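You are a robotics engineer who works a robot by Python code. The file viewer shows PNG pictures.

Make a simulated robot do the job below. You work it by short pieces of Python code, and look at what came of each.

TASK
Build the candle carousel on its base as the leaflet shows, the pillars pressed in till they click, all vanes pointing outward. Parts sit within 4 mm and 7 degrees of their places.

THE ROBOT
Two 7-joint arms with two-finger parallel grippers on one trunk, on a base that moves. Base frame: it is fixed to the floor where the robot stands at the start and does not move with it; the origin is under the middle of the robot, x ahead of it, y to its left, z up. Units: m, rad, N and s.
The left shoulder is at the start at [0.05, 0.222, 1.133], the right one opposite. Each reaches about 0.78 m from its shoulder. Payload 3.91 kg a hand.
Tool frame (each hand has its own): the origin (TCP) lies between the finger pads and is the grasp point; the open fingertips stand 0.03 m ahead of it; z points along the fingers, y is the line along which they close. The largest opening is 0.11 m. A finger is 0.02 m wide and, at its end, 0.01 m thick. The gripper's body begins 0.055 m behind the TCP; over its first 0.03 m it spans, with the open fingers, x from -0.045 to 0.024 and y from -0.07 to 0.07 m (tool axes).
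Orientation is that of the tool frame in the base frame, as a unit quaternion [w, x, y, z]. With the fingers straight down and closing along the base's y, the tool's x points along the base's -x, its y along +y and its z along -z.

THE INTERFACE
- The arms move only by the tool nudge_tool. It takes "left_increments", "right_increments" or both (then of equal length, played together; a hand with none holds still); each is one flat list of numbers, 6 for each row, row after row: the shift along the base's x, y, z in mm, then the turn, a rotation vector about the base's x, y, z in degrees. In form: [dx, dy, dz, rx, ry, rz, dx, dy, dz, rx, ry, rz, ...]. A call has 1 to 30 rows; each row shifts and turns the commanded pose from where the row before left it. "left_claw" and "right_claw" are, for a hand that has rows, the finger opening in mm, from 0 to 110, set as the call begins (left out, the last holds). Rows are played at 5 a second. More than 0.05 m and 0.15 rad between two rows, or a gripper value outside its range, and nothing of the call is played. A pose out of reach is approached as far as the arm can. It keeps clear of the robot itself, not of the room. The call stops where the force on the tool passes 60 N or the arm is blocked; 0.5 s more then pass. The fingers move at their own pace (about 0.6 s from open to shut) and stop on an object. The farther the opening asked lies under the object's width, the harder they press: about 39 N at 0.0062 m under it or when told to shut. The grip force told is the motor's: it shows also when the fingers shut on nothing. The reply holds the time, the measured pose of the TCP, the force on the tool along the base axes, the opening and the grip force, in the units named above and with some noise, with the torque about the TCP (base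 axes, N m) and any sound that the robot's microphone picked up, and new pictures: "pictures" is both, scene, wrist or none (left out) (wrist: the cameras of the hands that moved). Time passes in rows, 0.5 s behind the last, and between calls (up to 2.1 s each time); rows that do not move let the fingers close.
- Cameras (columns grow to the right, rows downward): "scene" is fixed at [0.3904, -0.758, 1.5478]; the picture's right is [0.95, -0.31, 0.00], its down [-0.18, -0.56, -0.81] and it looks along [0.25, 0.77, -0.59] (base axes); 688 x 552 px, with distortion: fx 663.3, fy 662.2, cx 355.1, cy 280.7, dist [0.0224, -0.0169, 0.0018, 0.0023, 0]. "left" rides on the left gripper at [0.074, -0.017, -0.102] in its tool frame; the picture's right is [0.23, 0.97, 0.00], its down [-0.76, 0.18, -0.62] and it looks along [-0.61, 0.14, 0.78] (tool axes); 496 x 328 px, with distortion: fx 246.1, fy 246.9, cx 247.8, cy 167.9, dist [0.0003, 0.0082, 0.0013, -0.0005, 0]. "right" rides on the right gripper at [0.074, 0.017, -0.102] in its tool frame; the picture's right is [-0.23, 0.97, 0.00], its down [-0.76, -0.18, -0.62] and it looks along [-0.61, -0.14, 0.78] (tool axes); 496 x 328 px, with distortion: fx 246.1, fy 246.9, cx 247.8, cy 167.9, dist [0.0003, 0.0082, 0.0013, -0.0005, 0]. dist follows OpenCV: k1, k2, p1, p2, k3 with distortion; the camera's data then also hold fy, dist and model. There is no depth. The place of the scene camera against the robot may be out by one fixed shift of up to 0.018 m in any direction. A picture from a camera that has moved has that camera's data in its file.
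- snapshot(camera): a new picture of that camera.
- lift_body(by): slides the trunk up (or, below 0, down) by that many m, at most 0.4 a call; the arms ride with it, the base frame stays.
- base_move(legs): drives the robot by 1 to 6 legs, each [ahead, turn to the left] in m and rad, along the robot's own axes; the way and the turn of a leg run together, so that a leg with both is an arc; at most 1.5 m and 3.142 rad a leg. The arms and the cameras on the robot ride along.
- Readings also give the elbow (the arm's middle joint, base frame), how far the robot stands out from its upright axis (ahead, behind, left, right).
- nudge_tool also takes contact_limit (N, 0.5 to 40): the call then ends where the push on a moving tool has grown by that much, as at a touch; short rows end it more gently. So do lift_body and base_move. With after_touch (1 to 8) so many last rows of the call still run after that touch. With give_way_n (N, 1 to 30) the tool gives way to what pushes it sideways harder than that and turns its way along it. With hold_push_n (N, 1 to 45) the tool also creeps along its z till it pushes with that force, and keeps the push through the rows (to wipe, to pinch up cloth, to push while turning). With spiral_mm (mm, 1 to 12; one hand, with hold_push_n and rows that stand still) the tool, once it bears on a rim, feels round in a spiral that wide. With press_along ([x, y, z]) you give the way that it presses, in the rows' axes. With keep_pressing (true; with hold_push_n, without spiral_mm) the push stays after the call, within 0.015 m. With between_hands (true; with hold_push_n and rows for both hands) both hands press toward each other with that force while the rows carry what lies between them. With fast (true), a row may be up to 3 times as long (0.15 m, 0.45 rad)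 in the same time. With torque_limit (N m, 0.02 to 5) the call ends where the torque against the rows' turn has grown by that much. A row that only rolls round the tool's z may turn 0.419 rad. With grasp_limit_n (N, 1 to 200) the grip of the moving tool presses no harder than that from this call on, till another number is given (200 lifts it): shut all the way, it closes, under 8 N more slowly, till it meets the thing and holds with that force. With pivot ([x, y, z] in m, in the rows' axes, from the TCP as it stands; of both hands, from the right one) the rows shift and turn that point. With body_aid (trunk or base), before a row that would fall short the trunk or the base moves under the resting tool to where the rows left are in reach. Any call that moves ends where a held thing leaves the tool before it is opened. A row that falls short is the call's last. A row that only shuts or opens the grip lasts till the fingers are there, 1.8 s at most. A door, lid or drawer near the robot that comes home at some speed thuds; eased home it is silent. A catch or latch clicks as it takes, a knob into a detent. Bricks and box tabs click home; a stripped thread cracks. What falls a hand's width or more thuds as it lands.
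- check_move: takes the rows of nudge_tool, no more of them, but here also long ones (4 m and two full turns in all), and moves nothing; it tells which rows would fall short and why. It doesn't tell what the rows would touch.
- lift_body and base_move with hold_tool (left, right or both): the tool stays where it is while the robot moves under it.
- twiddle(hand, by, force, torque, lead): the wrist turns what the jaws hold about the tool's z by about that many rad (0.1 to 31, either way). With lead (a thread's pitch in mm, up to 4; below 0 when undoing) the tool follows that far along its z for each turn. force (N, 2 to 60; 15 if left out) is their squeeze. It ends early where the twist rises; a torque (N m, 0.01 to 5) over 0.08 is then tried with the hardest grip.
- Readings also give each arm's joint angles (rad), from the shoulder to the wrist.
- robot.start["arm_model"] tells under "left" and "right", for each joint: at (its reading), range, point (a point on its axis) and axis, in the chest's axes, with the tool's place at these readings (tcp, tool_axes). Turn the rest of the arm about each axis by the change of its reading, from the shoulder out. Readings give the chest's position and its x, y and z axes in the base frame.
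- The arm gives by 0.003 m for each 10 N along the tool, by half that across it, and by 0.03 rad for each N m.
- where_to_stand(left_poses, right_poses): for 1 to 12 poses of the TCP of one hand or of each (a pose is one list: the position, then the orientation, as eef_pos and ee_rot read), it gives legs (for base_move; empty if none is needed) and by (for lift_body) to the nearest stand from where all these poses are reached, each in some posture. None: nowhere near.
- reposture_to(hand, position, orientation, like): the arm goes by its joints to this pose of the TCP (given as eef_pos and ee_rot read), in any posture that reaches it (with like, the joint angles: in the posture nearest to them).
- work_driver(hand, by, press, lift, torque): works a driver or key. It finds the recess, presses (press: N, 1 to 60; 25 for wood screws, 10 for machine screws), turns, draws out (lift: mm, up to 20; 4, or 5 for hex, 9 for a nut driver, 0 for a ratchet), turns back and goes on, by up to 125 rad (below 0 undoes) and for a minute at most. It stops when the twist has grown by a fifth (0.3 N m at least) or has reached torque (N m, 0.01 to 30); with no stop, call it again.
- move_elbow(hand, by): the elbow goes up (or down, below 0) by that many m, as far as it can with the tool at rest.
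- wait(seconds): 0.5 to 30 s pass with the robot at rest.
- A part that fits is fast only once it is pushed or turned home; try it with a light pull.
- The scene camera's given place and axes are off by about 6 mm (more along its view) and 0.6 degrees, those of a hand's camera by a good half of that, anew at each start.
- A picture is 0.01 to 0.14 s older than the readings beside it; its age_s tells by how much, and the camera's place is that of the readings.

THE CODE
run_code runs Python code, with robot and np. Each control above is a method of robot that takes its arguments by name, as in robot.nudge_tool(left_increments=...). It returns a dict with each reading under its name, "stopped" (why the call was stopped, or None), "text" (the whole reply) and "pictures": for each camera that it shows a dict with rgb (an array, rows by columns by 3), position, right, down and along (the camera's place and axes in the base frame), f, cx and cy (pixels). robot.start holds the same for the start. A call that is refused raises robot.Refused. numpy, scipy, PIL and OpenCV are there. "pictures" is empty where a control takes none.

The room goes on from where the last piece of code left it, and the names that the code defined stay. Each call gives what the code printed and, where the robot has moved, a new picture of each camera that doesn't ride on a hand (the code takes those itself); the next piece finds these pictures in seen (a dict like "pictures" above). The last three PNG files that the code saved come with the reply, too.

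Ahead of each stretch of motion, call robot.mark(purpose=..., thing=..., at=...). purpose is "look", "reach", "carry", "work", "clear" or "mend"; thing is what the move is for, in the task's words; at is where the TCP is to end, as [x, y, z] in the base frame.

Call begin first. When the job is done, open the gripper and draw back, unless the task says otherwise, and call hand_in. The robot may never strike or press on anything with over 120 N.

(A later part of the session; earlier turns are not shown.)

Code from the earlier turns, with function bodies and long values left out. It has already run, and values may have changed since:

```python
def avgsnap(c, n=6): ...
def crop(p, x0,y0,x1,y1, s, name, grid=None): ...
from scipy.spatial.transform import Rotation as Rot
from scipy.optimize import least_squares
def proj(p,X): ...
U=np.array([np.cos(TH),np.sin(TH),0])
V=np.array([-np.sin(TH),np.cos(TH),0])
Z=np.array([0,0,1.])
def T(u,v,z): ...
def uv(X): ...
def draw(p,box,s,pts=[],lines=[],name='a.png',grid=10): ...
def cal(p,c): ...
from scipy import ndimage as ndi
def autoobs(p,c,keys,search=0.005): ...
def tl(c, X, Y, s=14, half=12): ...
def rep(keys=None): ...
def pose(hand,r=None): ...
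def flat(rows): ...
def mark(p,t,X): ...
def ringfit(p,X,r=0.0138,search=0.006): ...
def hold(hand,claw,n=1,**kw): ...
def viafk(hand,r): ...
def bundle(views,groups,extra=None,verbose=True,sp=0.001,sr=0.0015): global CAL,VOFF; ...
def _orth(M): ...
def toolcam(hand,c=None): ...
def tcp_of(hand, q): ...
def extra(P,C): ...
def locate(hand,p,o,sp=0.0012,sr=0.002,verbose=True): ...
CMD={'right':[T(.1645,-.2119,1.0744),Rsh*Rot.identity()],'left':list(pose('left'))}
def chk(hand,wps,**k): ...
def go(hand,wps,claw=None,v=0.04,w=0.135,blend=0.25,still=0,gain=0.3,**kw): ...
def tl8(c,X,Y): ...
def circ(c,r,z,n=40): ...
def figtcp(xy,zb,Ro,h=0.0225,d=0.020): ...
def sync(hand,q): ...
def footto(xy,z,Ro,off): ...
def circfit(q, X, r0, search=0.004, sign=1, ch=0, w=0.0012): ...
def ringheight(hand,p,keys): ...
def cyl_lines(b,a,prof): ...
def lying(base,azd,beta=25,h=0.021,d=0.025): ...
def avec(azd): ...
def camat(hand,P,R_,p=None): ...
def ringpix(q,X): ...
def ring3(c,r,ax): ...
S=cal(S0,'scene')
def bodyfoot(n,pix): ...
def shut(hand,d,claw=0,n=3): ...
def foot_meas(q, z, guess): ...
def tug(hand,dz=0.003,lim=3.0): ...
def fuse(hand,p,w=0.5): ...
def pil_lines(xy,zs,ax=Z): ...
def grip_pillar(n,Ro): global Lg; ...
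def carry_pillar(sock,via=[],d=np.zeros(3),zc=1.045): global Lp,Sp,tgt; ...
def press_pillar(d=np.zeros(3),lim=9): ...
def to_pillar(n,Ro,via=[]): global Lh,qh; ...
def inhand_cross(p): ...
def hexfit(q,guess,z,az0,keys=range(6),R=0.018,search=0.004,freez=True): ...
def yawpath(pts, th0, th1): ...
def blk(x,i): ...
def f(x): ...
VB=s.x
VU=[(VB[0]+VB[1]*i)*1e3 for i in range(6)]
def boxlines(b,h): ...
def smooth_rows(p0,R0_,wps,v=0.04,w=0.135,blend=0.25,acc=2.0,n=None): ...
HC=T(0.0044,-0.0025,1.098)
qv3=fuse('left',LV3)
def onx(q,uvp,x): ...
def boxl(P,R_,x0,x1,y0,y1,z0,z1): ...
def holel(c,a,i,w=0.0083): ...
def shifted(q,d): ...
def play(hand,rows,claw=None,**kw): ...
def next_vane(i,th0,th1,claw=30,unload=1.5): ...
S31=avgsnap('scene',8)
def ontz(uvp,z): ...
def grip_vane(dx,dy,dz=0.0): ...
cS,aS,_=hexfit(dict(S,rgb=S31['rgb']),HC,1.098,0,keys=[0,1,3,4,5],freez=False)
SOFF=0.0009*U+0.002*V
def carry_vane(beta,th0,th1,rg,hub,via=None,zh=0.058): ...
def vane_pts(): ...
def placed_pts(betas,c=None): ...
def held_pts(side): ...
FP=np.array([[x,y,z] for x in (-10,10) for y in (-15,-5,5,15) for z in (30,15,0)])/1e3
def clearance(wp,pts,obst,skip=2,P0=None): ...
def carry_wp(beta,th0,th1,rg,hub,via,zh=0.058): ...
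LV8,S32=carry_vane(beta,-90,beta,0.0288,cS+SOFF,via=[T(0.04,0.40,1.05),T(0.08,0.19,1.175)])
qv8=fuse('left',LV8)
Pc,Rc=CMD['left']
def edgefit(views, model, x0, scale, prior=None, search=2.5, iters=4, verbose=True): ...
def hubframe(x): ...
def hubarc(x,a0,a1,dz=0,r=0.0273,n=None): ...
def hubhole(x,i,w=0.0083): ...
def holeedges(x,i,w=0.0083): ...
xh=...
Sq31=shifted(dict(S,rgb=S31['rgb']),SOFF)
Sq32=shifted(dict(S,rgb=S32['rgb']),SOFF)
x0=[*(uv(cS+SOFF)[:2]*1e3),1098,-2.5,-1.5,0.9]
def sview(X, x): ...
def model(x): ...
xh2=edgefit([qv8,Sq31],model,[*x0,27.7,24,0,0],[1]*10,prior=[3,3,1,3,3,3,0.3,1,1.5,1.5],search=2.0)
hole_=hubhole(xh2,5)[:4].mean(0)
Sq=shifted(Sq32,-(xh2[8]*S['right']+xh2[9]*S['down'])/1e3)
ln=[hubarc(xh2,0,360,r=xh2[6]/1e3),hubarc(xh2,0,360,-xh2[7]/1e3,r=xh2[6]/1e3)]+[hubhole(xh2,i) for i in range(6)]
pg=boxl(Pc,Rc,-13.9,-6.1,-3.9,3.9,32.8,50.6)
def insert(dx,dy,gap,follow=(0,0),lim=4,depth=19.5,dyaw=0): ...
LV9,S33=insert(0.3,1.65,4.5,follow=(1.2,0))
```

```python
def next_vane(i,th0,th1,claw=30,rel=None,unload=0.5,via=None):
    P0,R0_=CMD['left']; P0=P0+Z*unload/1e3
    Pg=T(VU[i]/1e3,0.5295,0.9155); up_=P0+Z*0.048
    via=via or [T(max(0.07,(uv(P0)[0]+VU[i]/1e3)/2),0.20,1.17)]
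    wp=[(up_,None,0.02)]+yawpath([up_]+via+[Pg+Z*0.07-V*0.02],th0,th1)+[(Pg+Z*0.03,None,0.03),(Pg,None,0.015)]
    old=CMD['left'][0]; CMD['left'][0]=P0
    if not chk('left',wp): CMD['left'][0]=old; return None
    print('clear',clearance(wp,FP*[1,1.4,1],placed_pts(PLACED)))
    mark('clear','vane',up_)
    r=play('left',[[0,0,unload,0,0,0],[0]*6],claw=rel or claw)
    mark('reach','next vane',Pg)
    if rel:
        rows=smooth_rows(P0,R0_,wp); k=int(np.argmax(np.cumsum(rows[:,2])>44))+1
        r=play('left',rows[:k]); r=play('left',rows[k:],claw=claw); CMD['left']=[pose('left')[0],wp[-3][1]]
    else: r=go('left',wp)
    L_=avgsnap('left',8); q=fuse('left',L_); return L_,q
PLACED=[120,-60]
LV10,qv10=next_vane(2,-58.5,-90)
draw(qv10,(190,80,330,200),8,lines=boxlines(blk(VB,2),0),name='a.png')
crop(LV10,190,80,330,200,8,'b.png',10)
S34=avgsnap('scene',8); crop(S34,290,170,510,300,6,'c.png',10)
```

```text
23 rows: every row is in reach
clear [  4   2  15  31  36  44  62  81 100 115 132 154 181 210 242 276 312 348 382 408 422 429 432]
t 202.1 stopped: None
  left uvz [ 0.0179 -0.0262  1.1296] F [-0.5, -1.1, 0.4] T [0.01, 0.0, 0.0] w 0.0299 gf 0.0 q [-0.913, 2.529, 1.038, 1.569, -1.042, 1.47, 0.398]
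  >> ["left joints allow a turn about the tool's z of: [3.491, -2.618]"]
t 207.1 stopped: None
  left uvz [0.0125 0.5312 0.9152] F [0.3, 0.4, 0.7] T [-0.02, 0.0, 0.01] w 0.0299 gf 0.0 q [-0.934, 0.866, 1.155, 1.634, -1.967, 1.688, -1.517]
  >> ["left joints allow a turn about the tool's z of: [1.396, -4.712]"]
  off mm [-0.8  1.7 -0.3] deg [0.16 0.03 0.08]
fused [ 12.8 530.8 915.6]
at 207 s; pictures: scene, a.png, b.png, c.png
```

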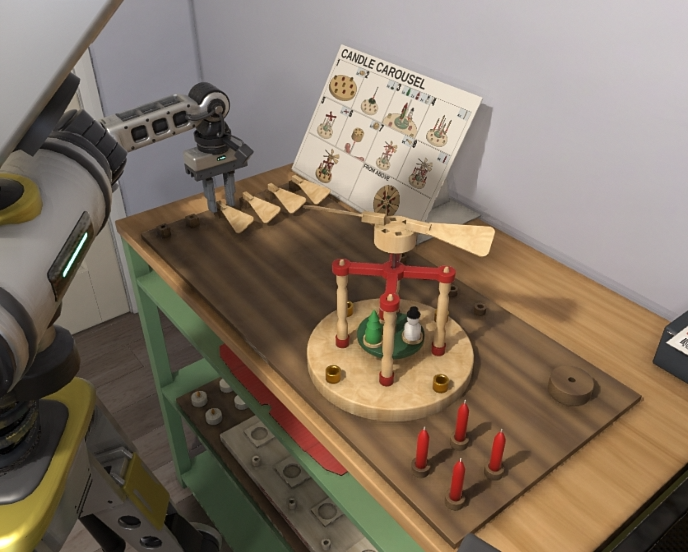

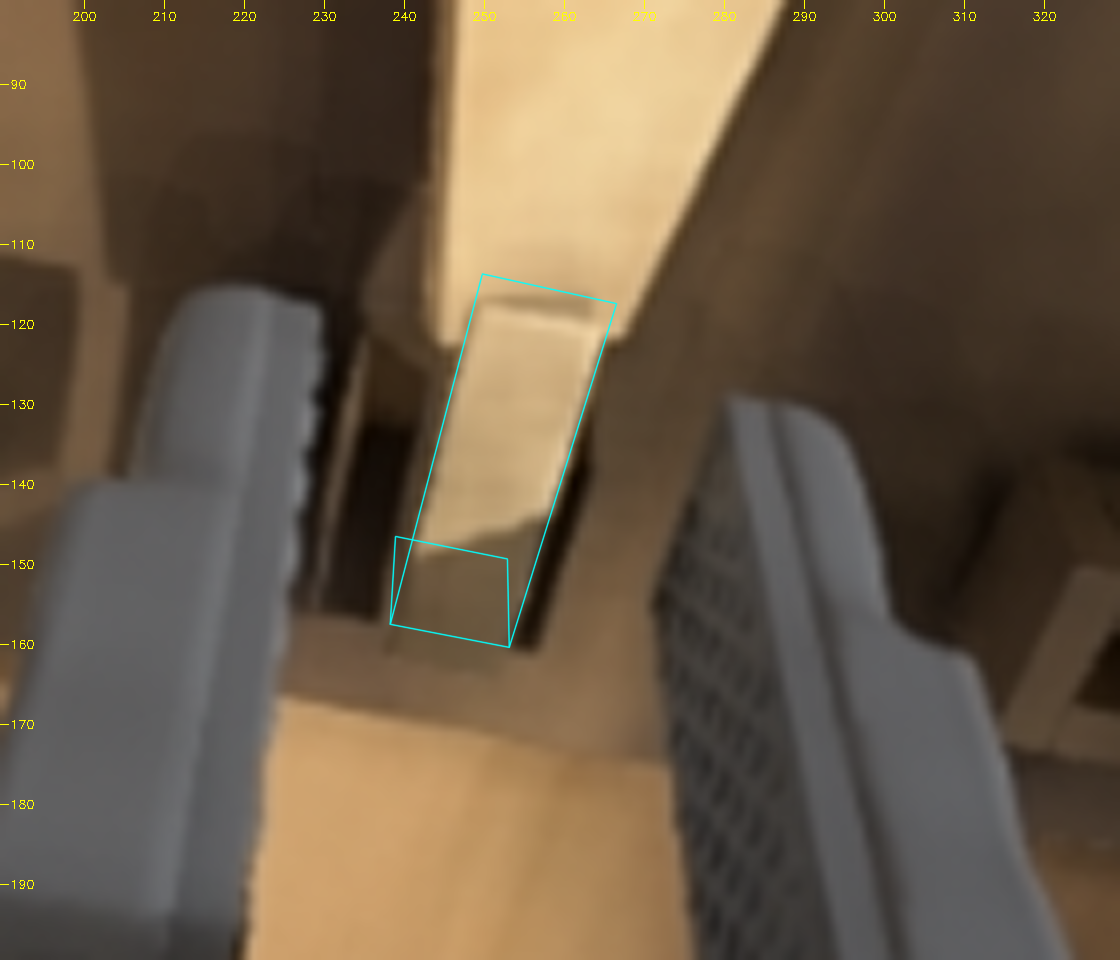

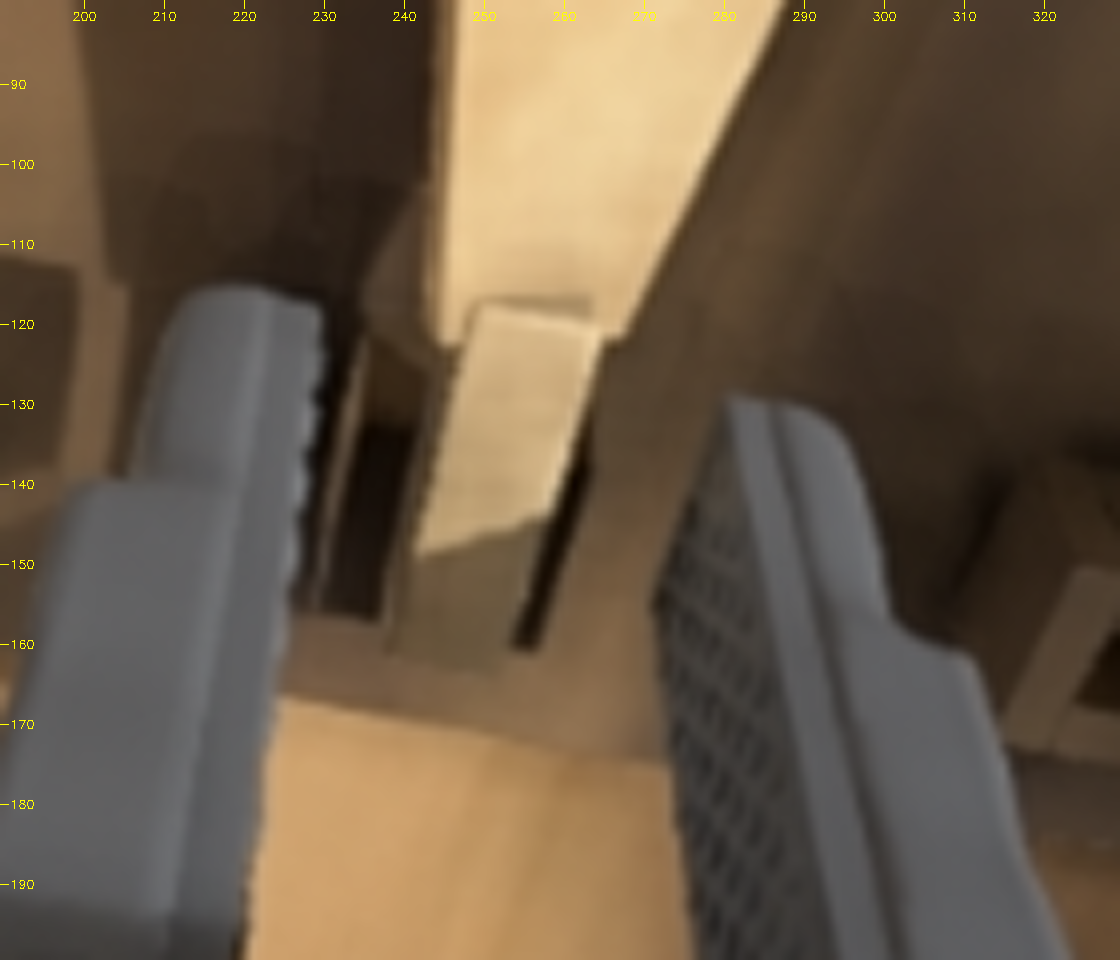

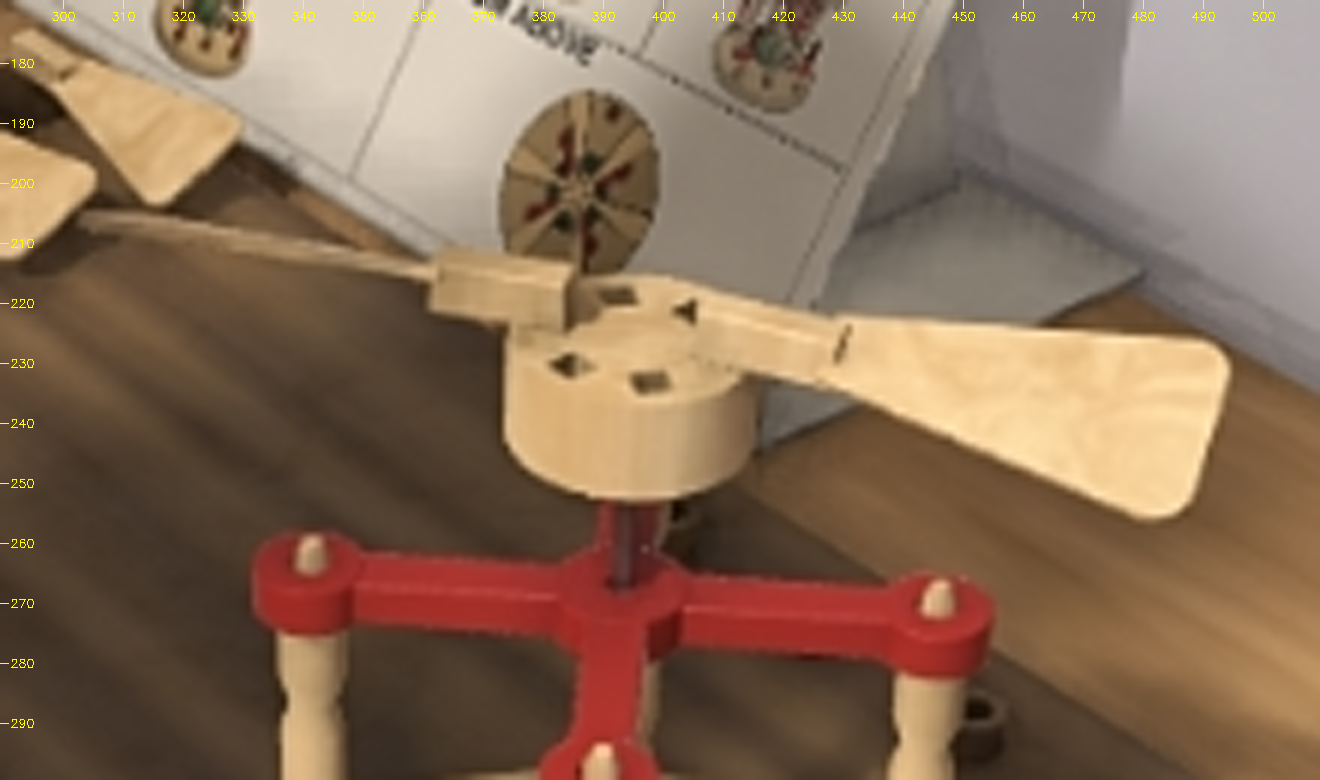

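```python
LV11,qv11=grip_vane(-0.3,-0.7,-1.2)
crop(LV11,215,95,295,185,12,'a.png',10)
cS,aS,_=hexfit(dict(S,rgb=S34['rgb']),HC,1.098,0,keys=[1,3,4],freez=False)
Sq34=shifted(dict(S,rgb=S34['rgb']),SOFF)
def model(x):
    m=[(0,hubarc(x,-205,-75,-0.024,r=0.0278)),(0,hubarc(x,45,75,r=0.0278))]
    m+=[(0,e) for i in (1,3,4) for e in holeedges(x,i,0.0081)]
    return m
xh3=edgefit([Sq34],model,[*(uv(cS+SOFF)[:2]*1e3),1098.1,0,0,aS],[1]*6,prior=[3,3,0.2,3,3,3],search=1.5); print(np.round(xh3,2))
beta=xh3[5]
for via in ([T(0.06,0.40,1.05),T(0.10,0.19,1.18)],[T(0.08,0.40,1.06),T(0.10,0.20,1.185)]):
    wp=carry_wp(beta,-90,beta,0.0286,hubframe(xh3)[0],via); chk('left',wp); print(clearance(wp,np.r_[held_pts(1),FP],placed_pts(PLACED)))
```

```text
t 208.3 stopped: None
  left uvz [0.0137 0.5306 0.9151] F [0.5, 0.0, 0.7] T [0.02, -0.03, -0.01] w 0.0089 gf 38.8 q [-0.932, 0.866, 1.154, 1.634, -1.967, 1.684, -1.517]
  >> ["left joints allow a turn about the tool's z of: [1.396, -4.712]"]
fused [ 13.4 531.1 915.2]
hex [   2.2   -3.8 1088.4] az -0.5 res 0.22
rms px 0.11 n 73
[   3.25   -2.01 1098.09    0.67   -0.08    0.35]
23 rows: every row is in reach
[362 358 354 347 328 296 265 240 219 203 193 189 175 158 146 129 105  80  47  25  10   6   7]
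23 rows: every row is in reach
[362 358 354 346 328 297 270 249 232 218 207 201 185 166 151 130 105  80  49  26  10   6   7]
at 208 s; pictures: scene, a.png
```

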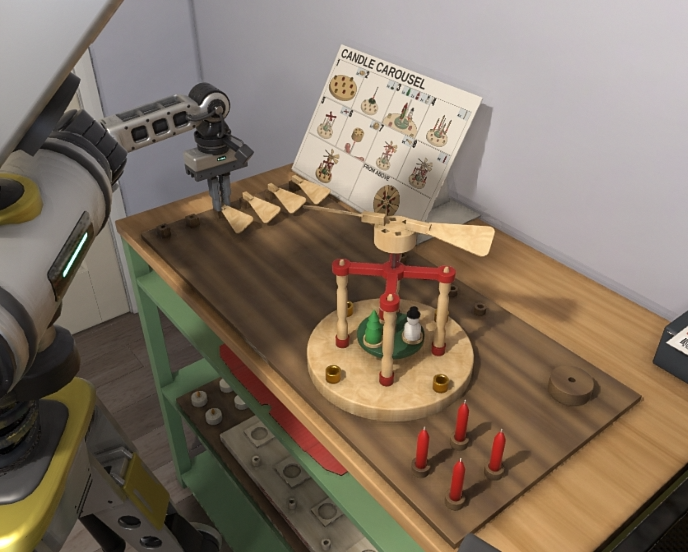

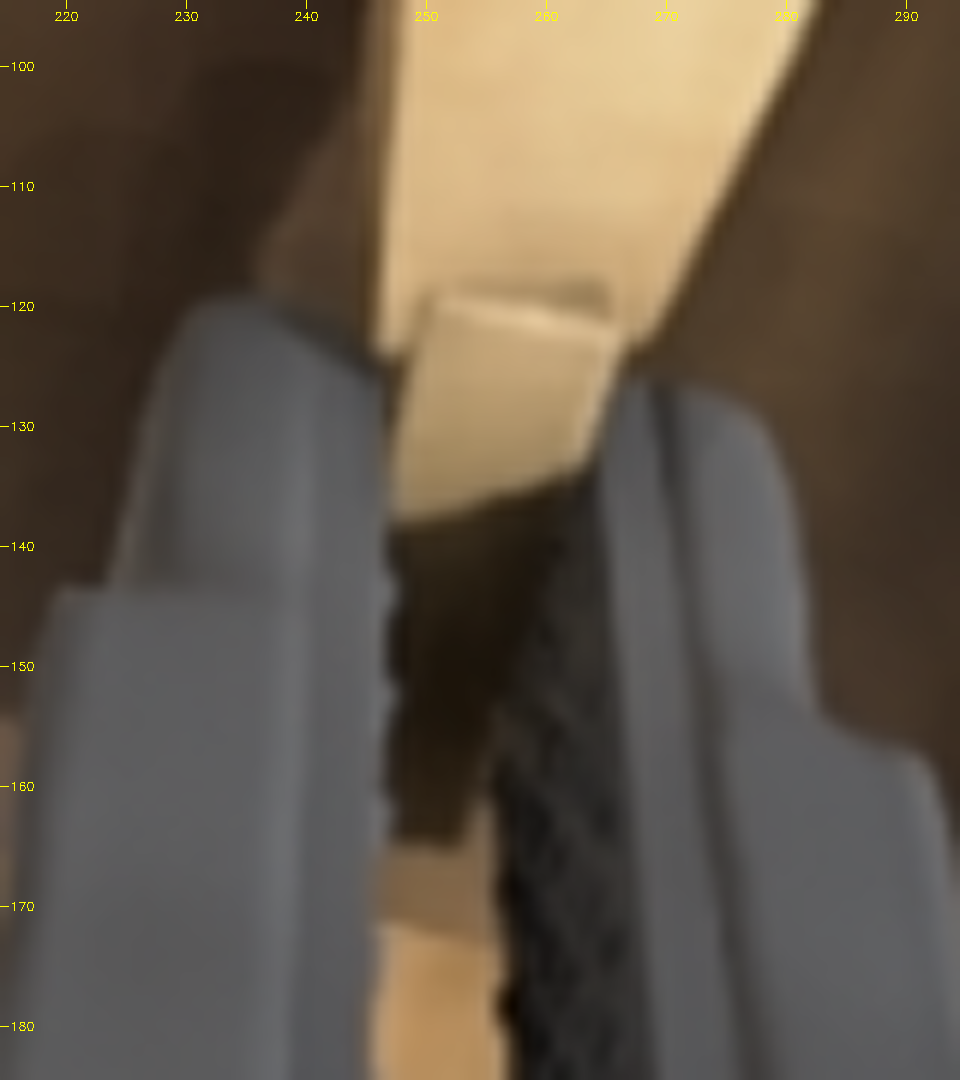

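```python
LV12,S35=carry_vane(beta,-90,beta,0.0293,hubframe(xh3)[0],via=[T(0.06,0.40,1.05),T(0.10,0.19,1.18)])
qv12=fuse('left',LV12); Pc,Rc=CMD['left']
ln=[hubarc(xh3,0,360,r=0.0278),hubarc(xh3,0,360,-0.024,r=0.0278)]+[hubhole(xh3,i) for i in range(6)]
pg=boxl(Pc,Rc,-15.2,-7.4,-3.9,3.9,33.2,51.0)
Sq35=shifted(dict(S,rgb=S35['rgb']),SOFF)
draw(qv12,(185,95,305,195),9,lines=ln+pg,name='a.png')
draw(Sq35,(375,190,435,240),18,lines=ln+pg,name='b.png'); crop(S35,375,190,435,240,18,'c.png',10)
```

```text
23 rows: every row is in reach
t 213.4 stopped: None
  left uvz [ 0.0318 -0.0023  1.1556] F [-0.3, 0.7, 0.0] T [-0.01, 0.03, -0.02] w 0.0089 gf 38.9 q [-0.857, 2.477, 1.026, 1.546, -1.026, 1.534, 1.356]
  >> ["left joints allow a turn about the tool's z of: [4.363, -1.745]"]
  off mm [-0.7 -0.5 -0.4] deg [-0.2  -0.15 -0.18]
fused [  31.2   -2.3 1156. ]
at 213 s; pictures: scene, a.png, b.png, c.png
```

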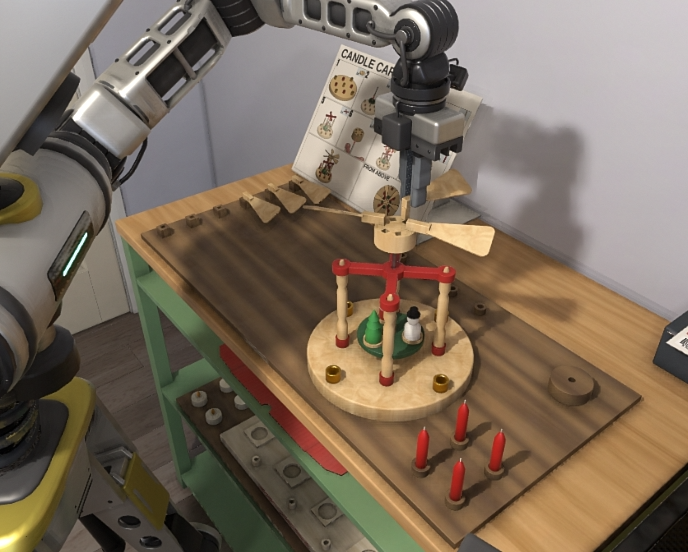

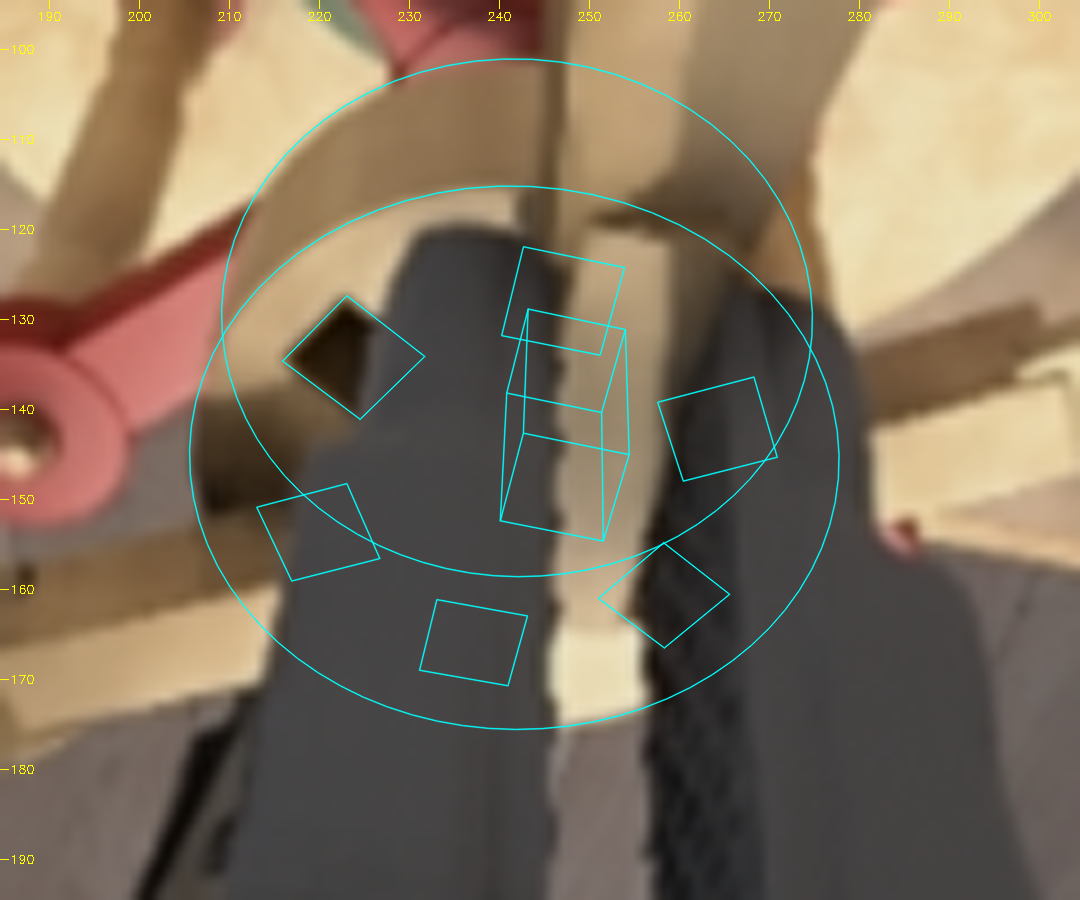

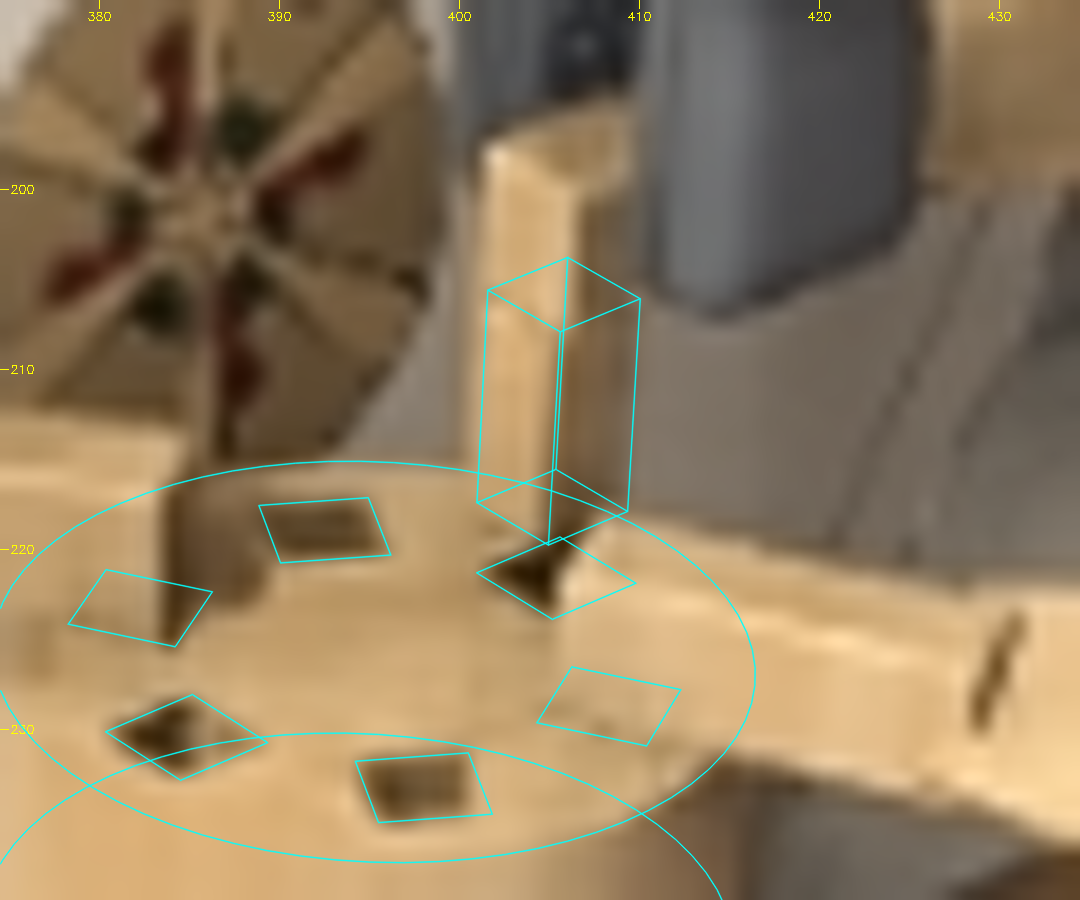

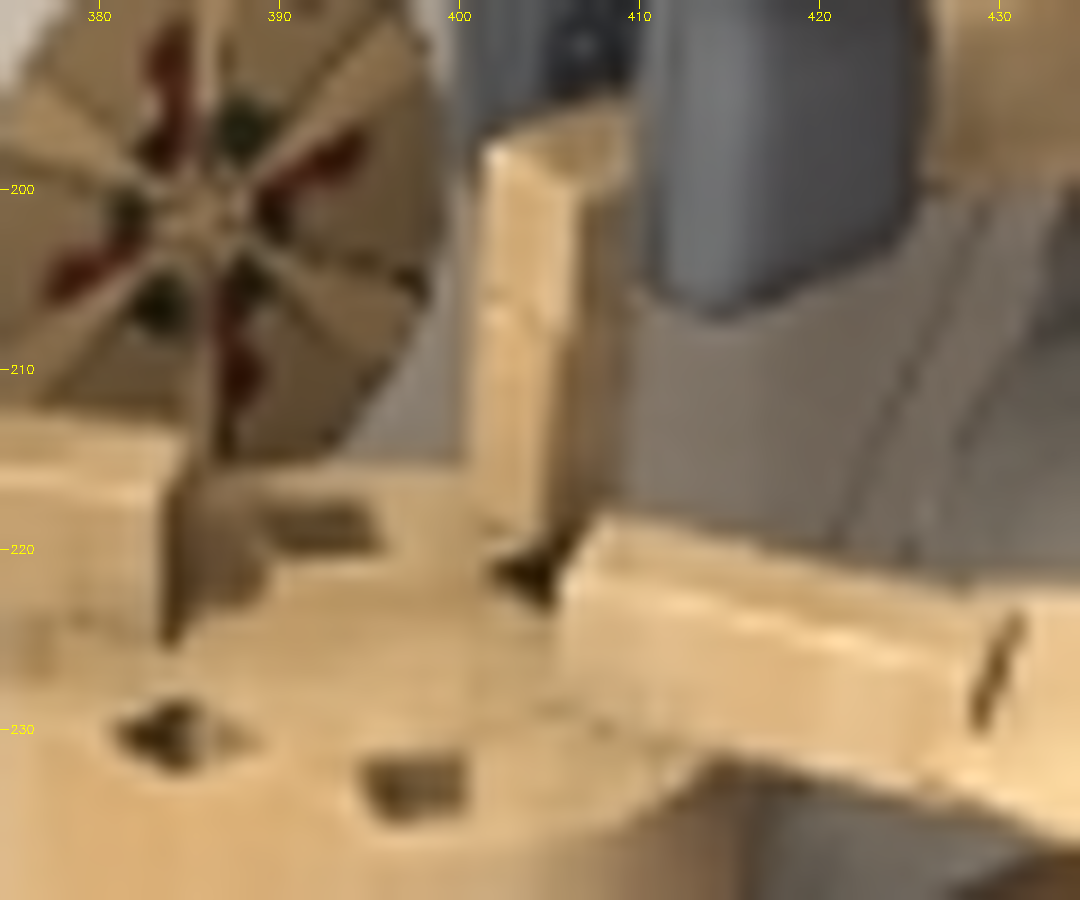

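```python
def model(x):
    so=x[6:8]
    m=[(0,hubarc(x,5,75,r=0.0278)),(0,hubarc(x,-165,-150,r=0.0278,n=4)),(0,hubarc(x,10,70,-0.024,r=0.0278))]
    m+=[(0,e) for e in [holeedges(x,1,0.0081)[k] for k in (0,3)]]
    m+=[(1,sview(hubarc(x,-205,-75,-0.024,r=0.0278),so))]+[(1,sview(e,so)) for i in (1,3,4) for e in holeedges(x,i,0.0081)]
    return m
xh=edgefit([qv12,Sq35],model,[*xh3,0,0],[1]*8,prior=[2,2,1,2,2,2,1.5,1.5],search=1.5); print(np.round(xh,2))
print('hole in tool',np.round(Rc.inv().apply(hubhole(xh,0)[:4].mean(0)-Pc)*1e3,2))
Sq=shifted(Sq35,-(xh[6]*S['right']+xh[7]*S['down'])/1e3)
def pegl(y,edges):
    c=lambda x_,y_,z_:Pc+Rc.apply(np.array([y[0]+x_,y[1]+y_,y[2]+z_])/1e3)
    return [(0,np.array([c(a*3.9,b*3.9,z_) for z_ in np.linspace(z0,z1,8)])) for a,b,z0,z1 in edges]
yp=edgefit([Sq],lambda y:pegl(y,[(-1,-1,-17,-5),(-1,1,-17,-2),(1,1,-17,-4)]),[-11.3,0,51],[1,1,1],prior=[0.5,0.25,0.5],search=1.2); print('peg',np.round(yp,2))
ya=(Rc.inv().apply(avec(xh[5]))); print('yaw of hole in tool',np.degrees(np.arctan2(ya[1],ya[0])))
```

```text
rms px 0.21 n 103
[   2.82   -2.   1097.6    -0.03   -0.48    0.09    0.17   -0.59]
hole in tool [-10.34  -0.55  58.21]
rms px 0.25 n 27
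peg [-12.1  -0.1  51. ]
yaw of hole in tool 0.13400284658450284
at 213 s; pictures: none, as the robot has not moved
```

```python
LV13,S36=insert(1.4,-0.5,7.0)
crop(LV13,190,90,330,220,8,'b.png',10)
crop(S36,350,170,460,260,10,'c.png',10)
```

```text
t 216.8 stopped: stopped in row 14 (left hand): the force on the tool changed by as much as was asked; the commanded pose now lies on the row's line, as far along as the tool got
  left uvz [ 0.0334 -0.0035  1.1315] F [-0.1, 0.1, 0.9] T [0.02, -0.01, 0.05] w 0.0089 gf 38.8 q [-0.885, 2.47, 0.995, 1.58, -1.049, 1.473, 1.363]
  >> ["left joints allow a turn about the tool's z of: [4.363, -1.571]", "stopped in row 14 (left hand): the force on the tool changed by as much as was asked; the commanded pose now lies on the row's line, as far along as the tool got"]
  off mm [ 0.9 -1.7  3.5] deg [-0.07 -0.1  -0.08]
went down 24.5 of 25.0
at 217 s; pictures: scene, b.png, c.png
```

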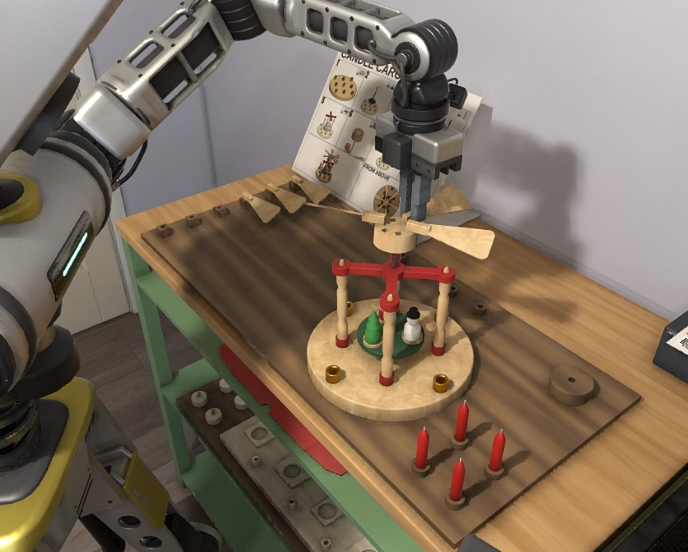

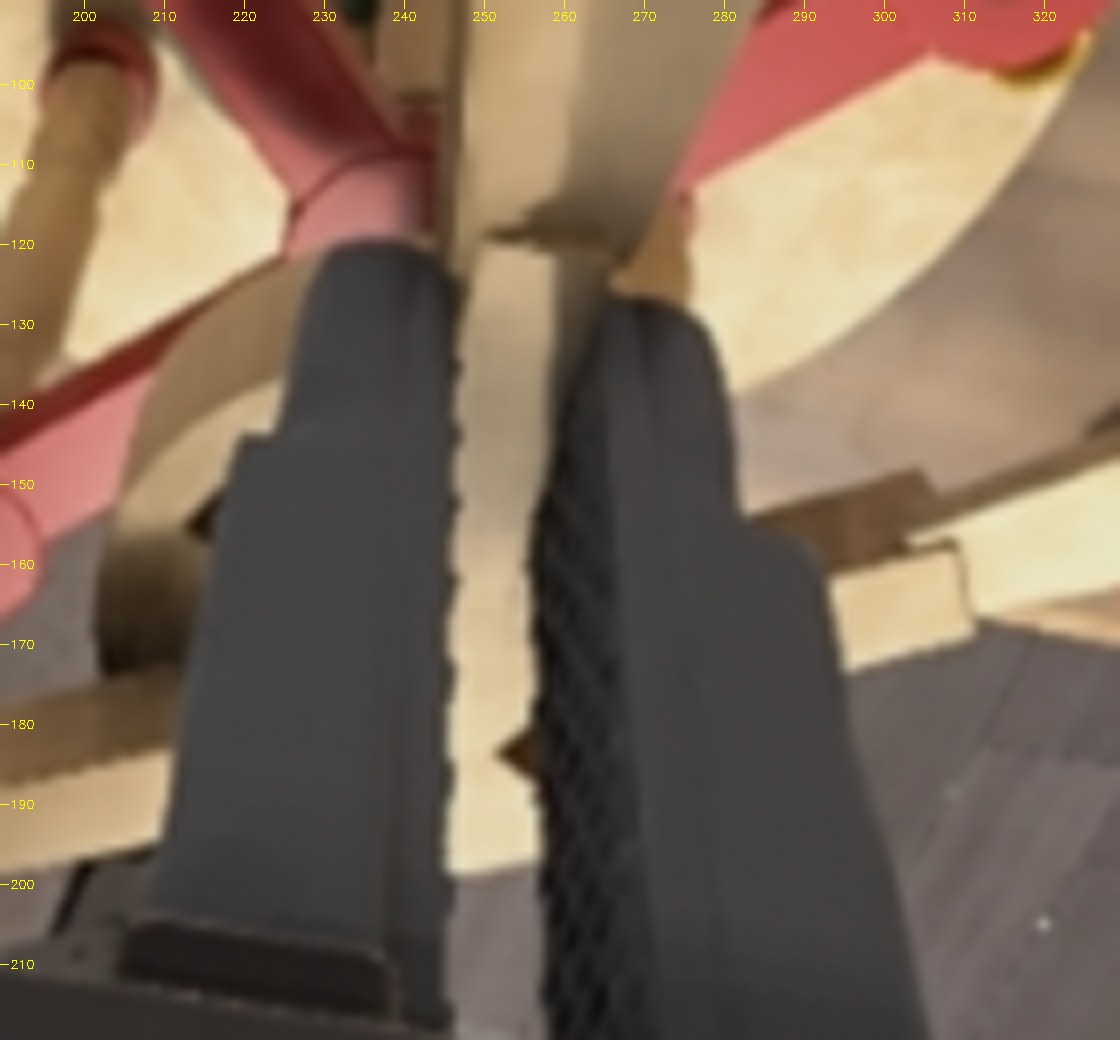

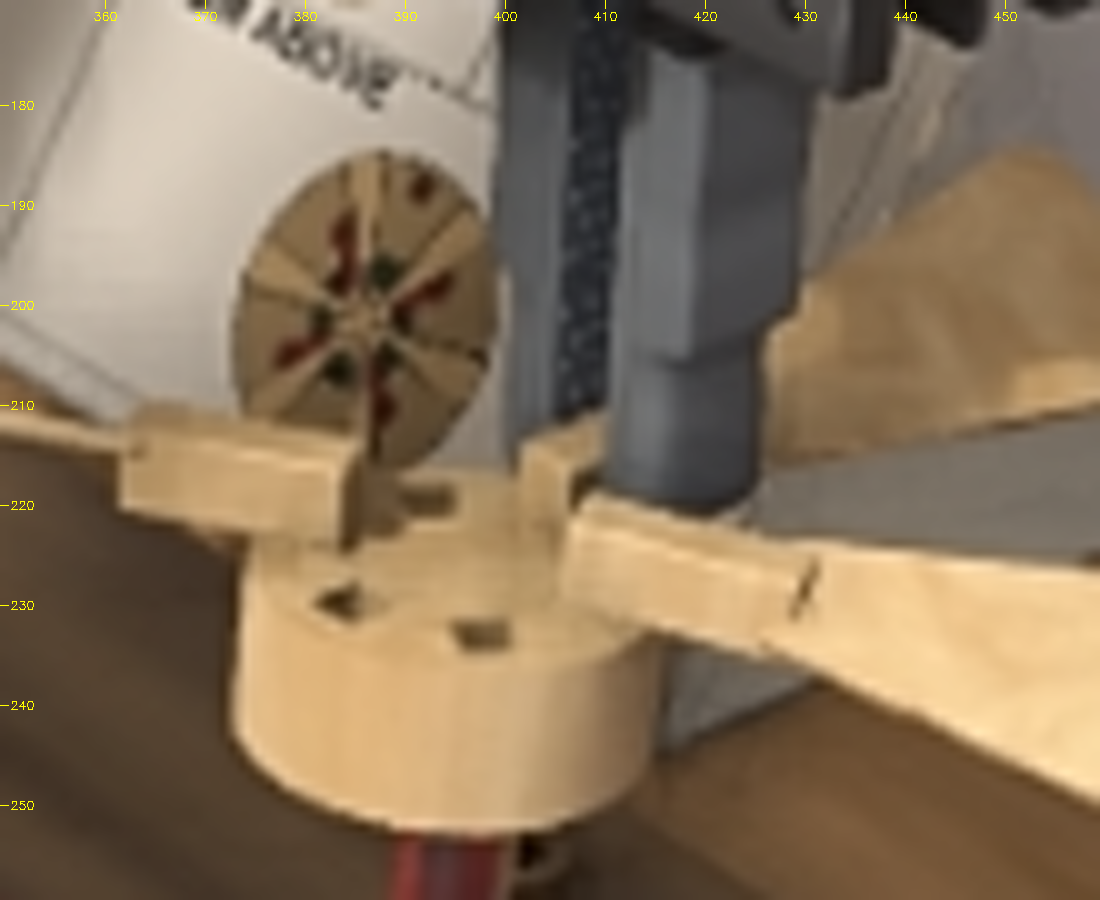

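```python
PLACED=[120,-60,0]
LV14,qv14=next_vane(3,0.3,90,rel=18)
draw(qv14,(190,80,330,200),8,lines=boxlines(blk(VB,3),0),name='a.png')
crop(LV14,190,80,330,200,8,'b.png',10)
S37=avgsnap('scene',8); crop(S37,290,170,510,300,6,'c.png',10)
```

```text
23 rows: every row is in reach
clear [  3   2  15  30  35  51  80 101 118 136 156 181 209 238 270 302 334 367 397 419 432 438 442]
t 217.5 stopped: None
  left uvz [ 0.0342 -0.0027  1.1314] F [0.1, -0.3, -0.2] T [0.05, -0.02, 0.0] w 0.0179 gf 0.0 q [-0.885, 2.468, 0.995, 1.58, -1.051, 1.473, 1.361]
  >> ["left joints allow a turn about the tool's z of: [4.363, -1.571]"]
t 218.8 stopped: None
  left uvz [0.0385 0.0183 1.1758] F [-0.1, 0.2, -0.1] T [-0.02, 0.03, -0.02] w 0.0179 gf 0.2 q [-0.782, 2.435, 0.984, 1.55, -1.002, 1.571, 1.361]
  >> ["left joints allow a turn about the tool's z of: [4.363, -1.745]"]
t 223.0 stopped: None
  left uvz [0.0743 0.5305 0.9144] F [0.1, -0.5, 0.6] T [0.0, -0.04, 0.04] w 0.0297 gf 0.0 q [-0.768, 1.058, 1.002, 1.375, -1.958, 1.653, 1.587]
  >> ["left joints allow a turn about the tool's z of: [4.538, -1.745]"]
fused [ 74.8 530.4 915.5]
at 223 s; pictures: scene, a.png, b.png, c.png
```

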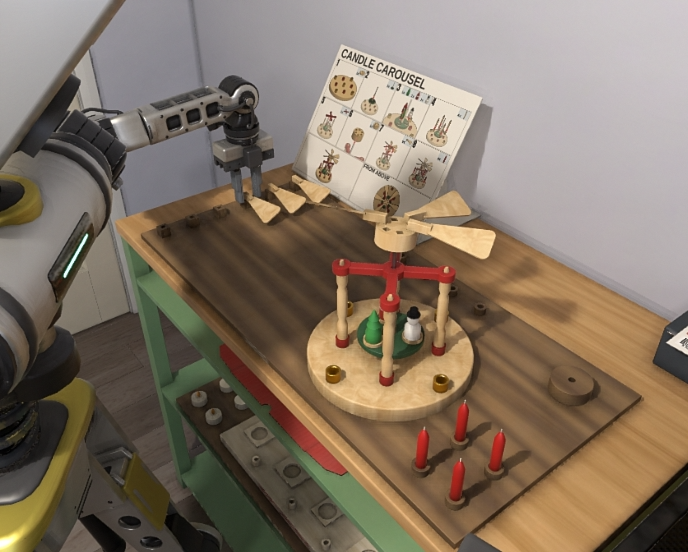

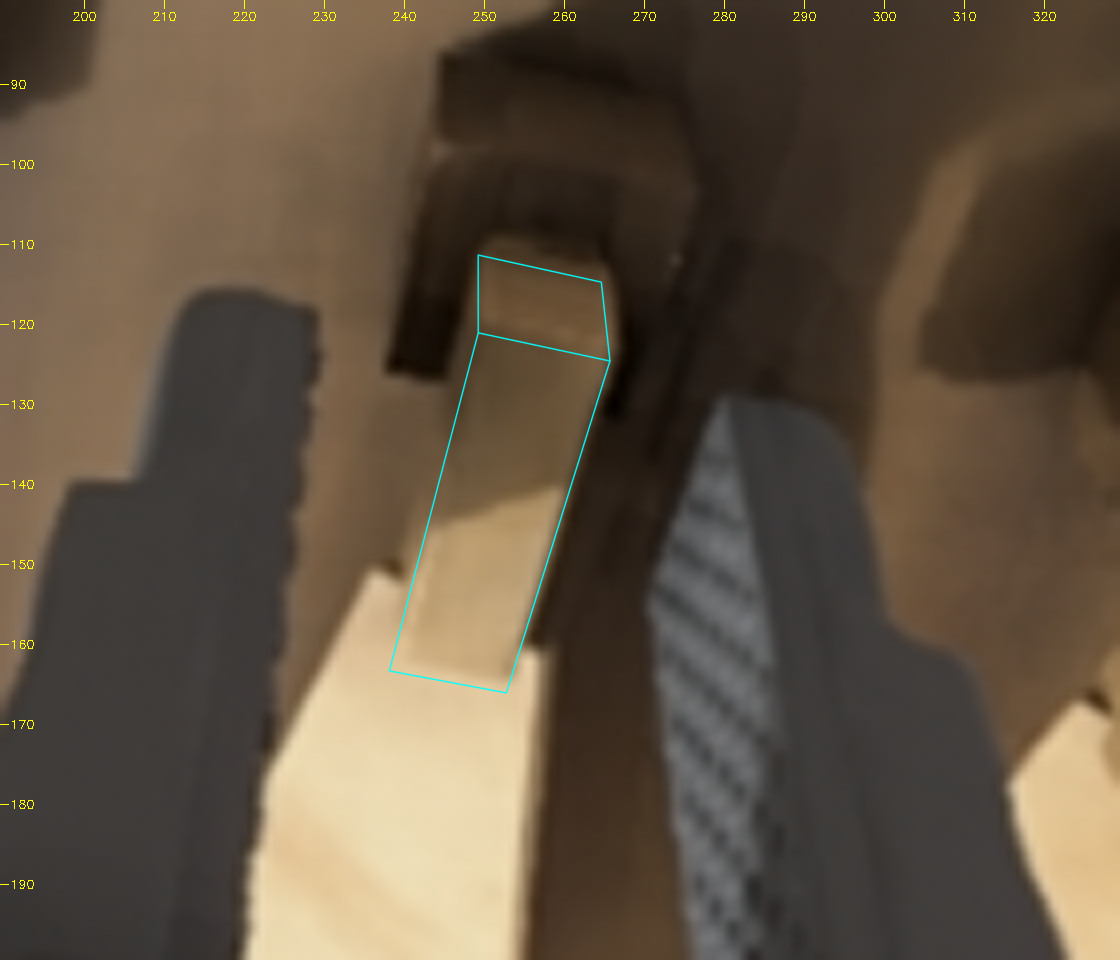

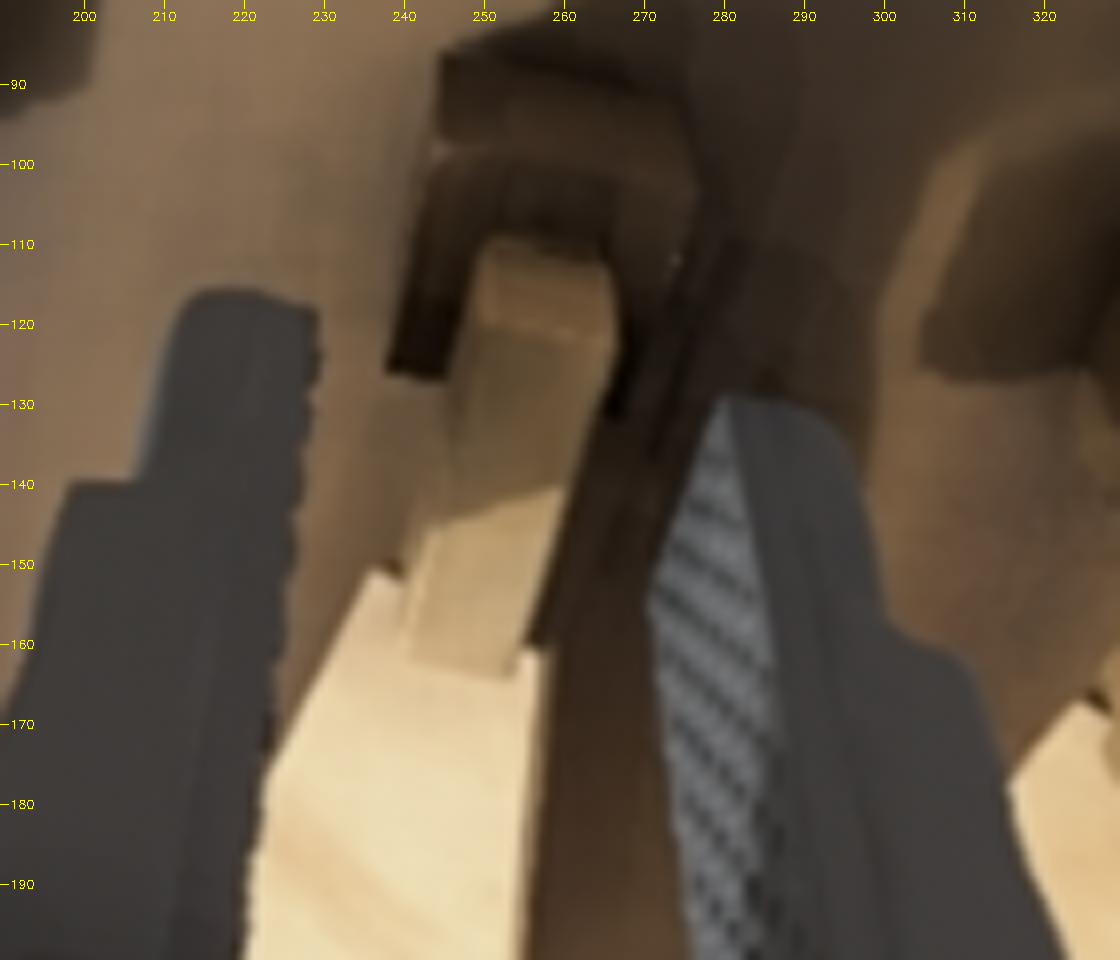

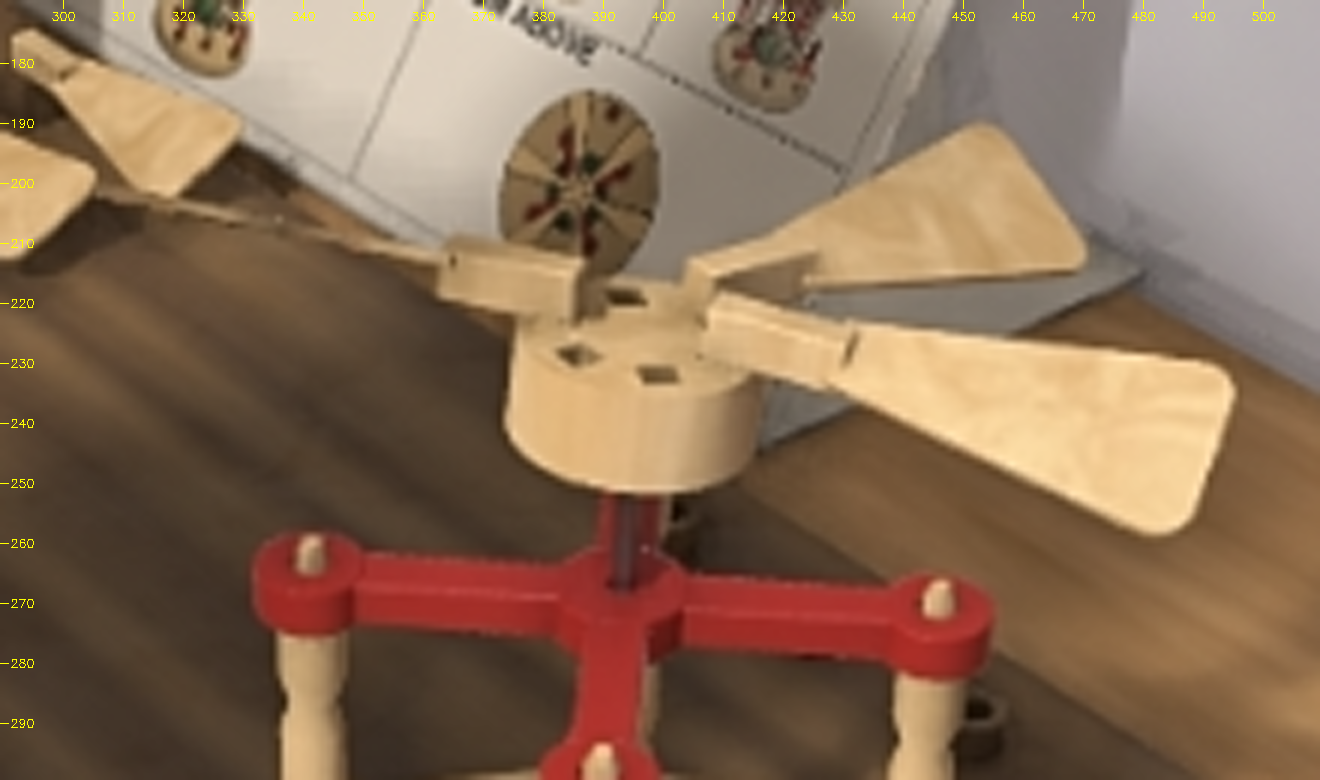

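```python
LV15,qv15=grip_vane(1.0,0.2,-1.3)
crop(LV15,215,95,295,185,12,'a.png',10)
def hub_scene(Simg,keys,x0=None):
    Sq=shifted(dict(S,rgb=Simg['rgb']),SOFF)
    if x0 is None:
        cS,aS,_=hexfit(Sq,HC,1.098,0,keys=keys,freez=False); x0=[*(uv(cS)[:2]*1e3),1098.1,0,0,aS]
    m=lambda x:[(0,hubarc(x,-205,-75,-0.024,r=0.0278))]+[(0,e) for i in keys for e in holeedges(x,i,0.0081)]
    x=edgefit([Sq],m,x0,[1]*6,prior=[3,3,0.3,5,5,3],search=2.0,iters=6); print('hub',np.round(x,2)); return x,Sq
xh4,Sq37=hub_scene(S37,[1,3,4],[5.5,-2,1098.1,0,5,0])
draw(Sq37,(365,205,425,260),16,lines=[hubarc(xh4,0,360,r=0.0278),hubarc(xh4,0,360,-0.024,r=0.0278)]+[hubhole(xh4,i) for i in range(6)],name='b.png')
beta=180+xh4[5]
for via in ([T(0.08,0.40,1.06),T(0.05,0.20,1.195)],[T(0.10,0.40,1.07),T(0.08,0.20,1.195)]):
    wp=carry_wp(beta,90,beta-180,0.029,hubframe(xh4)[0],via,zh=0.060); chk('left',wp); print(clearance(wp,np.r_[held_pts(-1),FP],placed_pts(PLACED)))
```

```text
t 224.3 stopped: None
  left uvz [0.0761 0.5311 0.9135] F [-0.1, 0.0, 0.3] T [0.0, -0.03, 0.01] w 0.009 gf 38.9 q [-0.766, 1.059, 0.993, 1.37, -1.958, 1.648, 1.585]
  >> ["left joints allow a turn about the tool's z of: [4.538, -1.745]"]
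fused [ 75.3 531.3 914.3]
rms px 0.11 n 68
hub [   5.46   -1.92 1098.12   -0.23    4.75   -0.01]
23 rows: every row is in reach
[379 376 371 362 340 302 265 229 194 160 128 100  79  70  65  50  29  23  25  16  10   5   5]
23 rows: every row is in reach
[379 375 371 362 338 303 269 236 204 172 141 113  92  78  67  51  32  23  24  16  11   5   5]
at 224 s; pictures: scene, a.png, b.png
```

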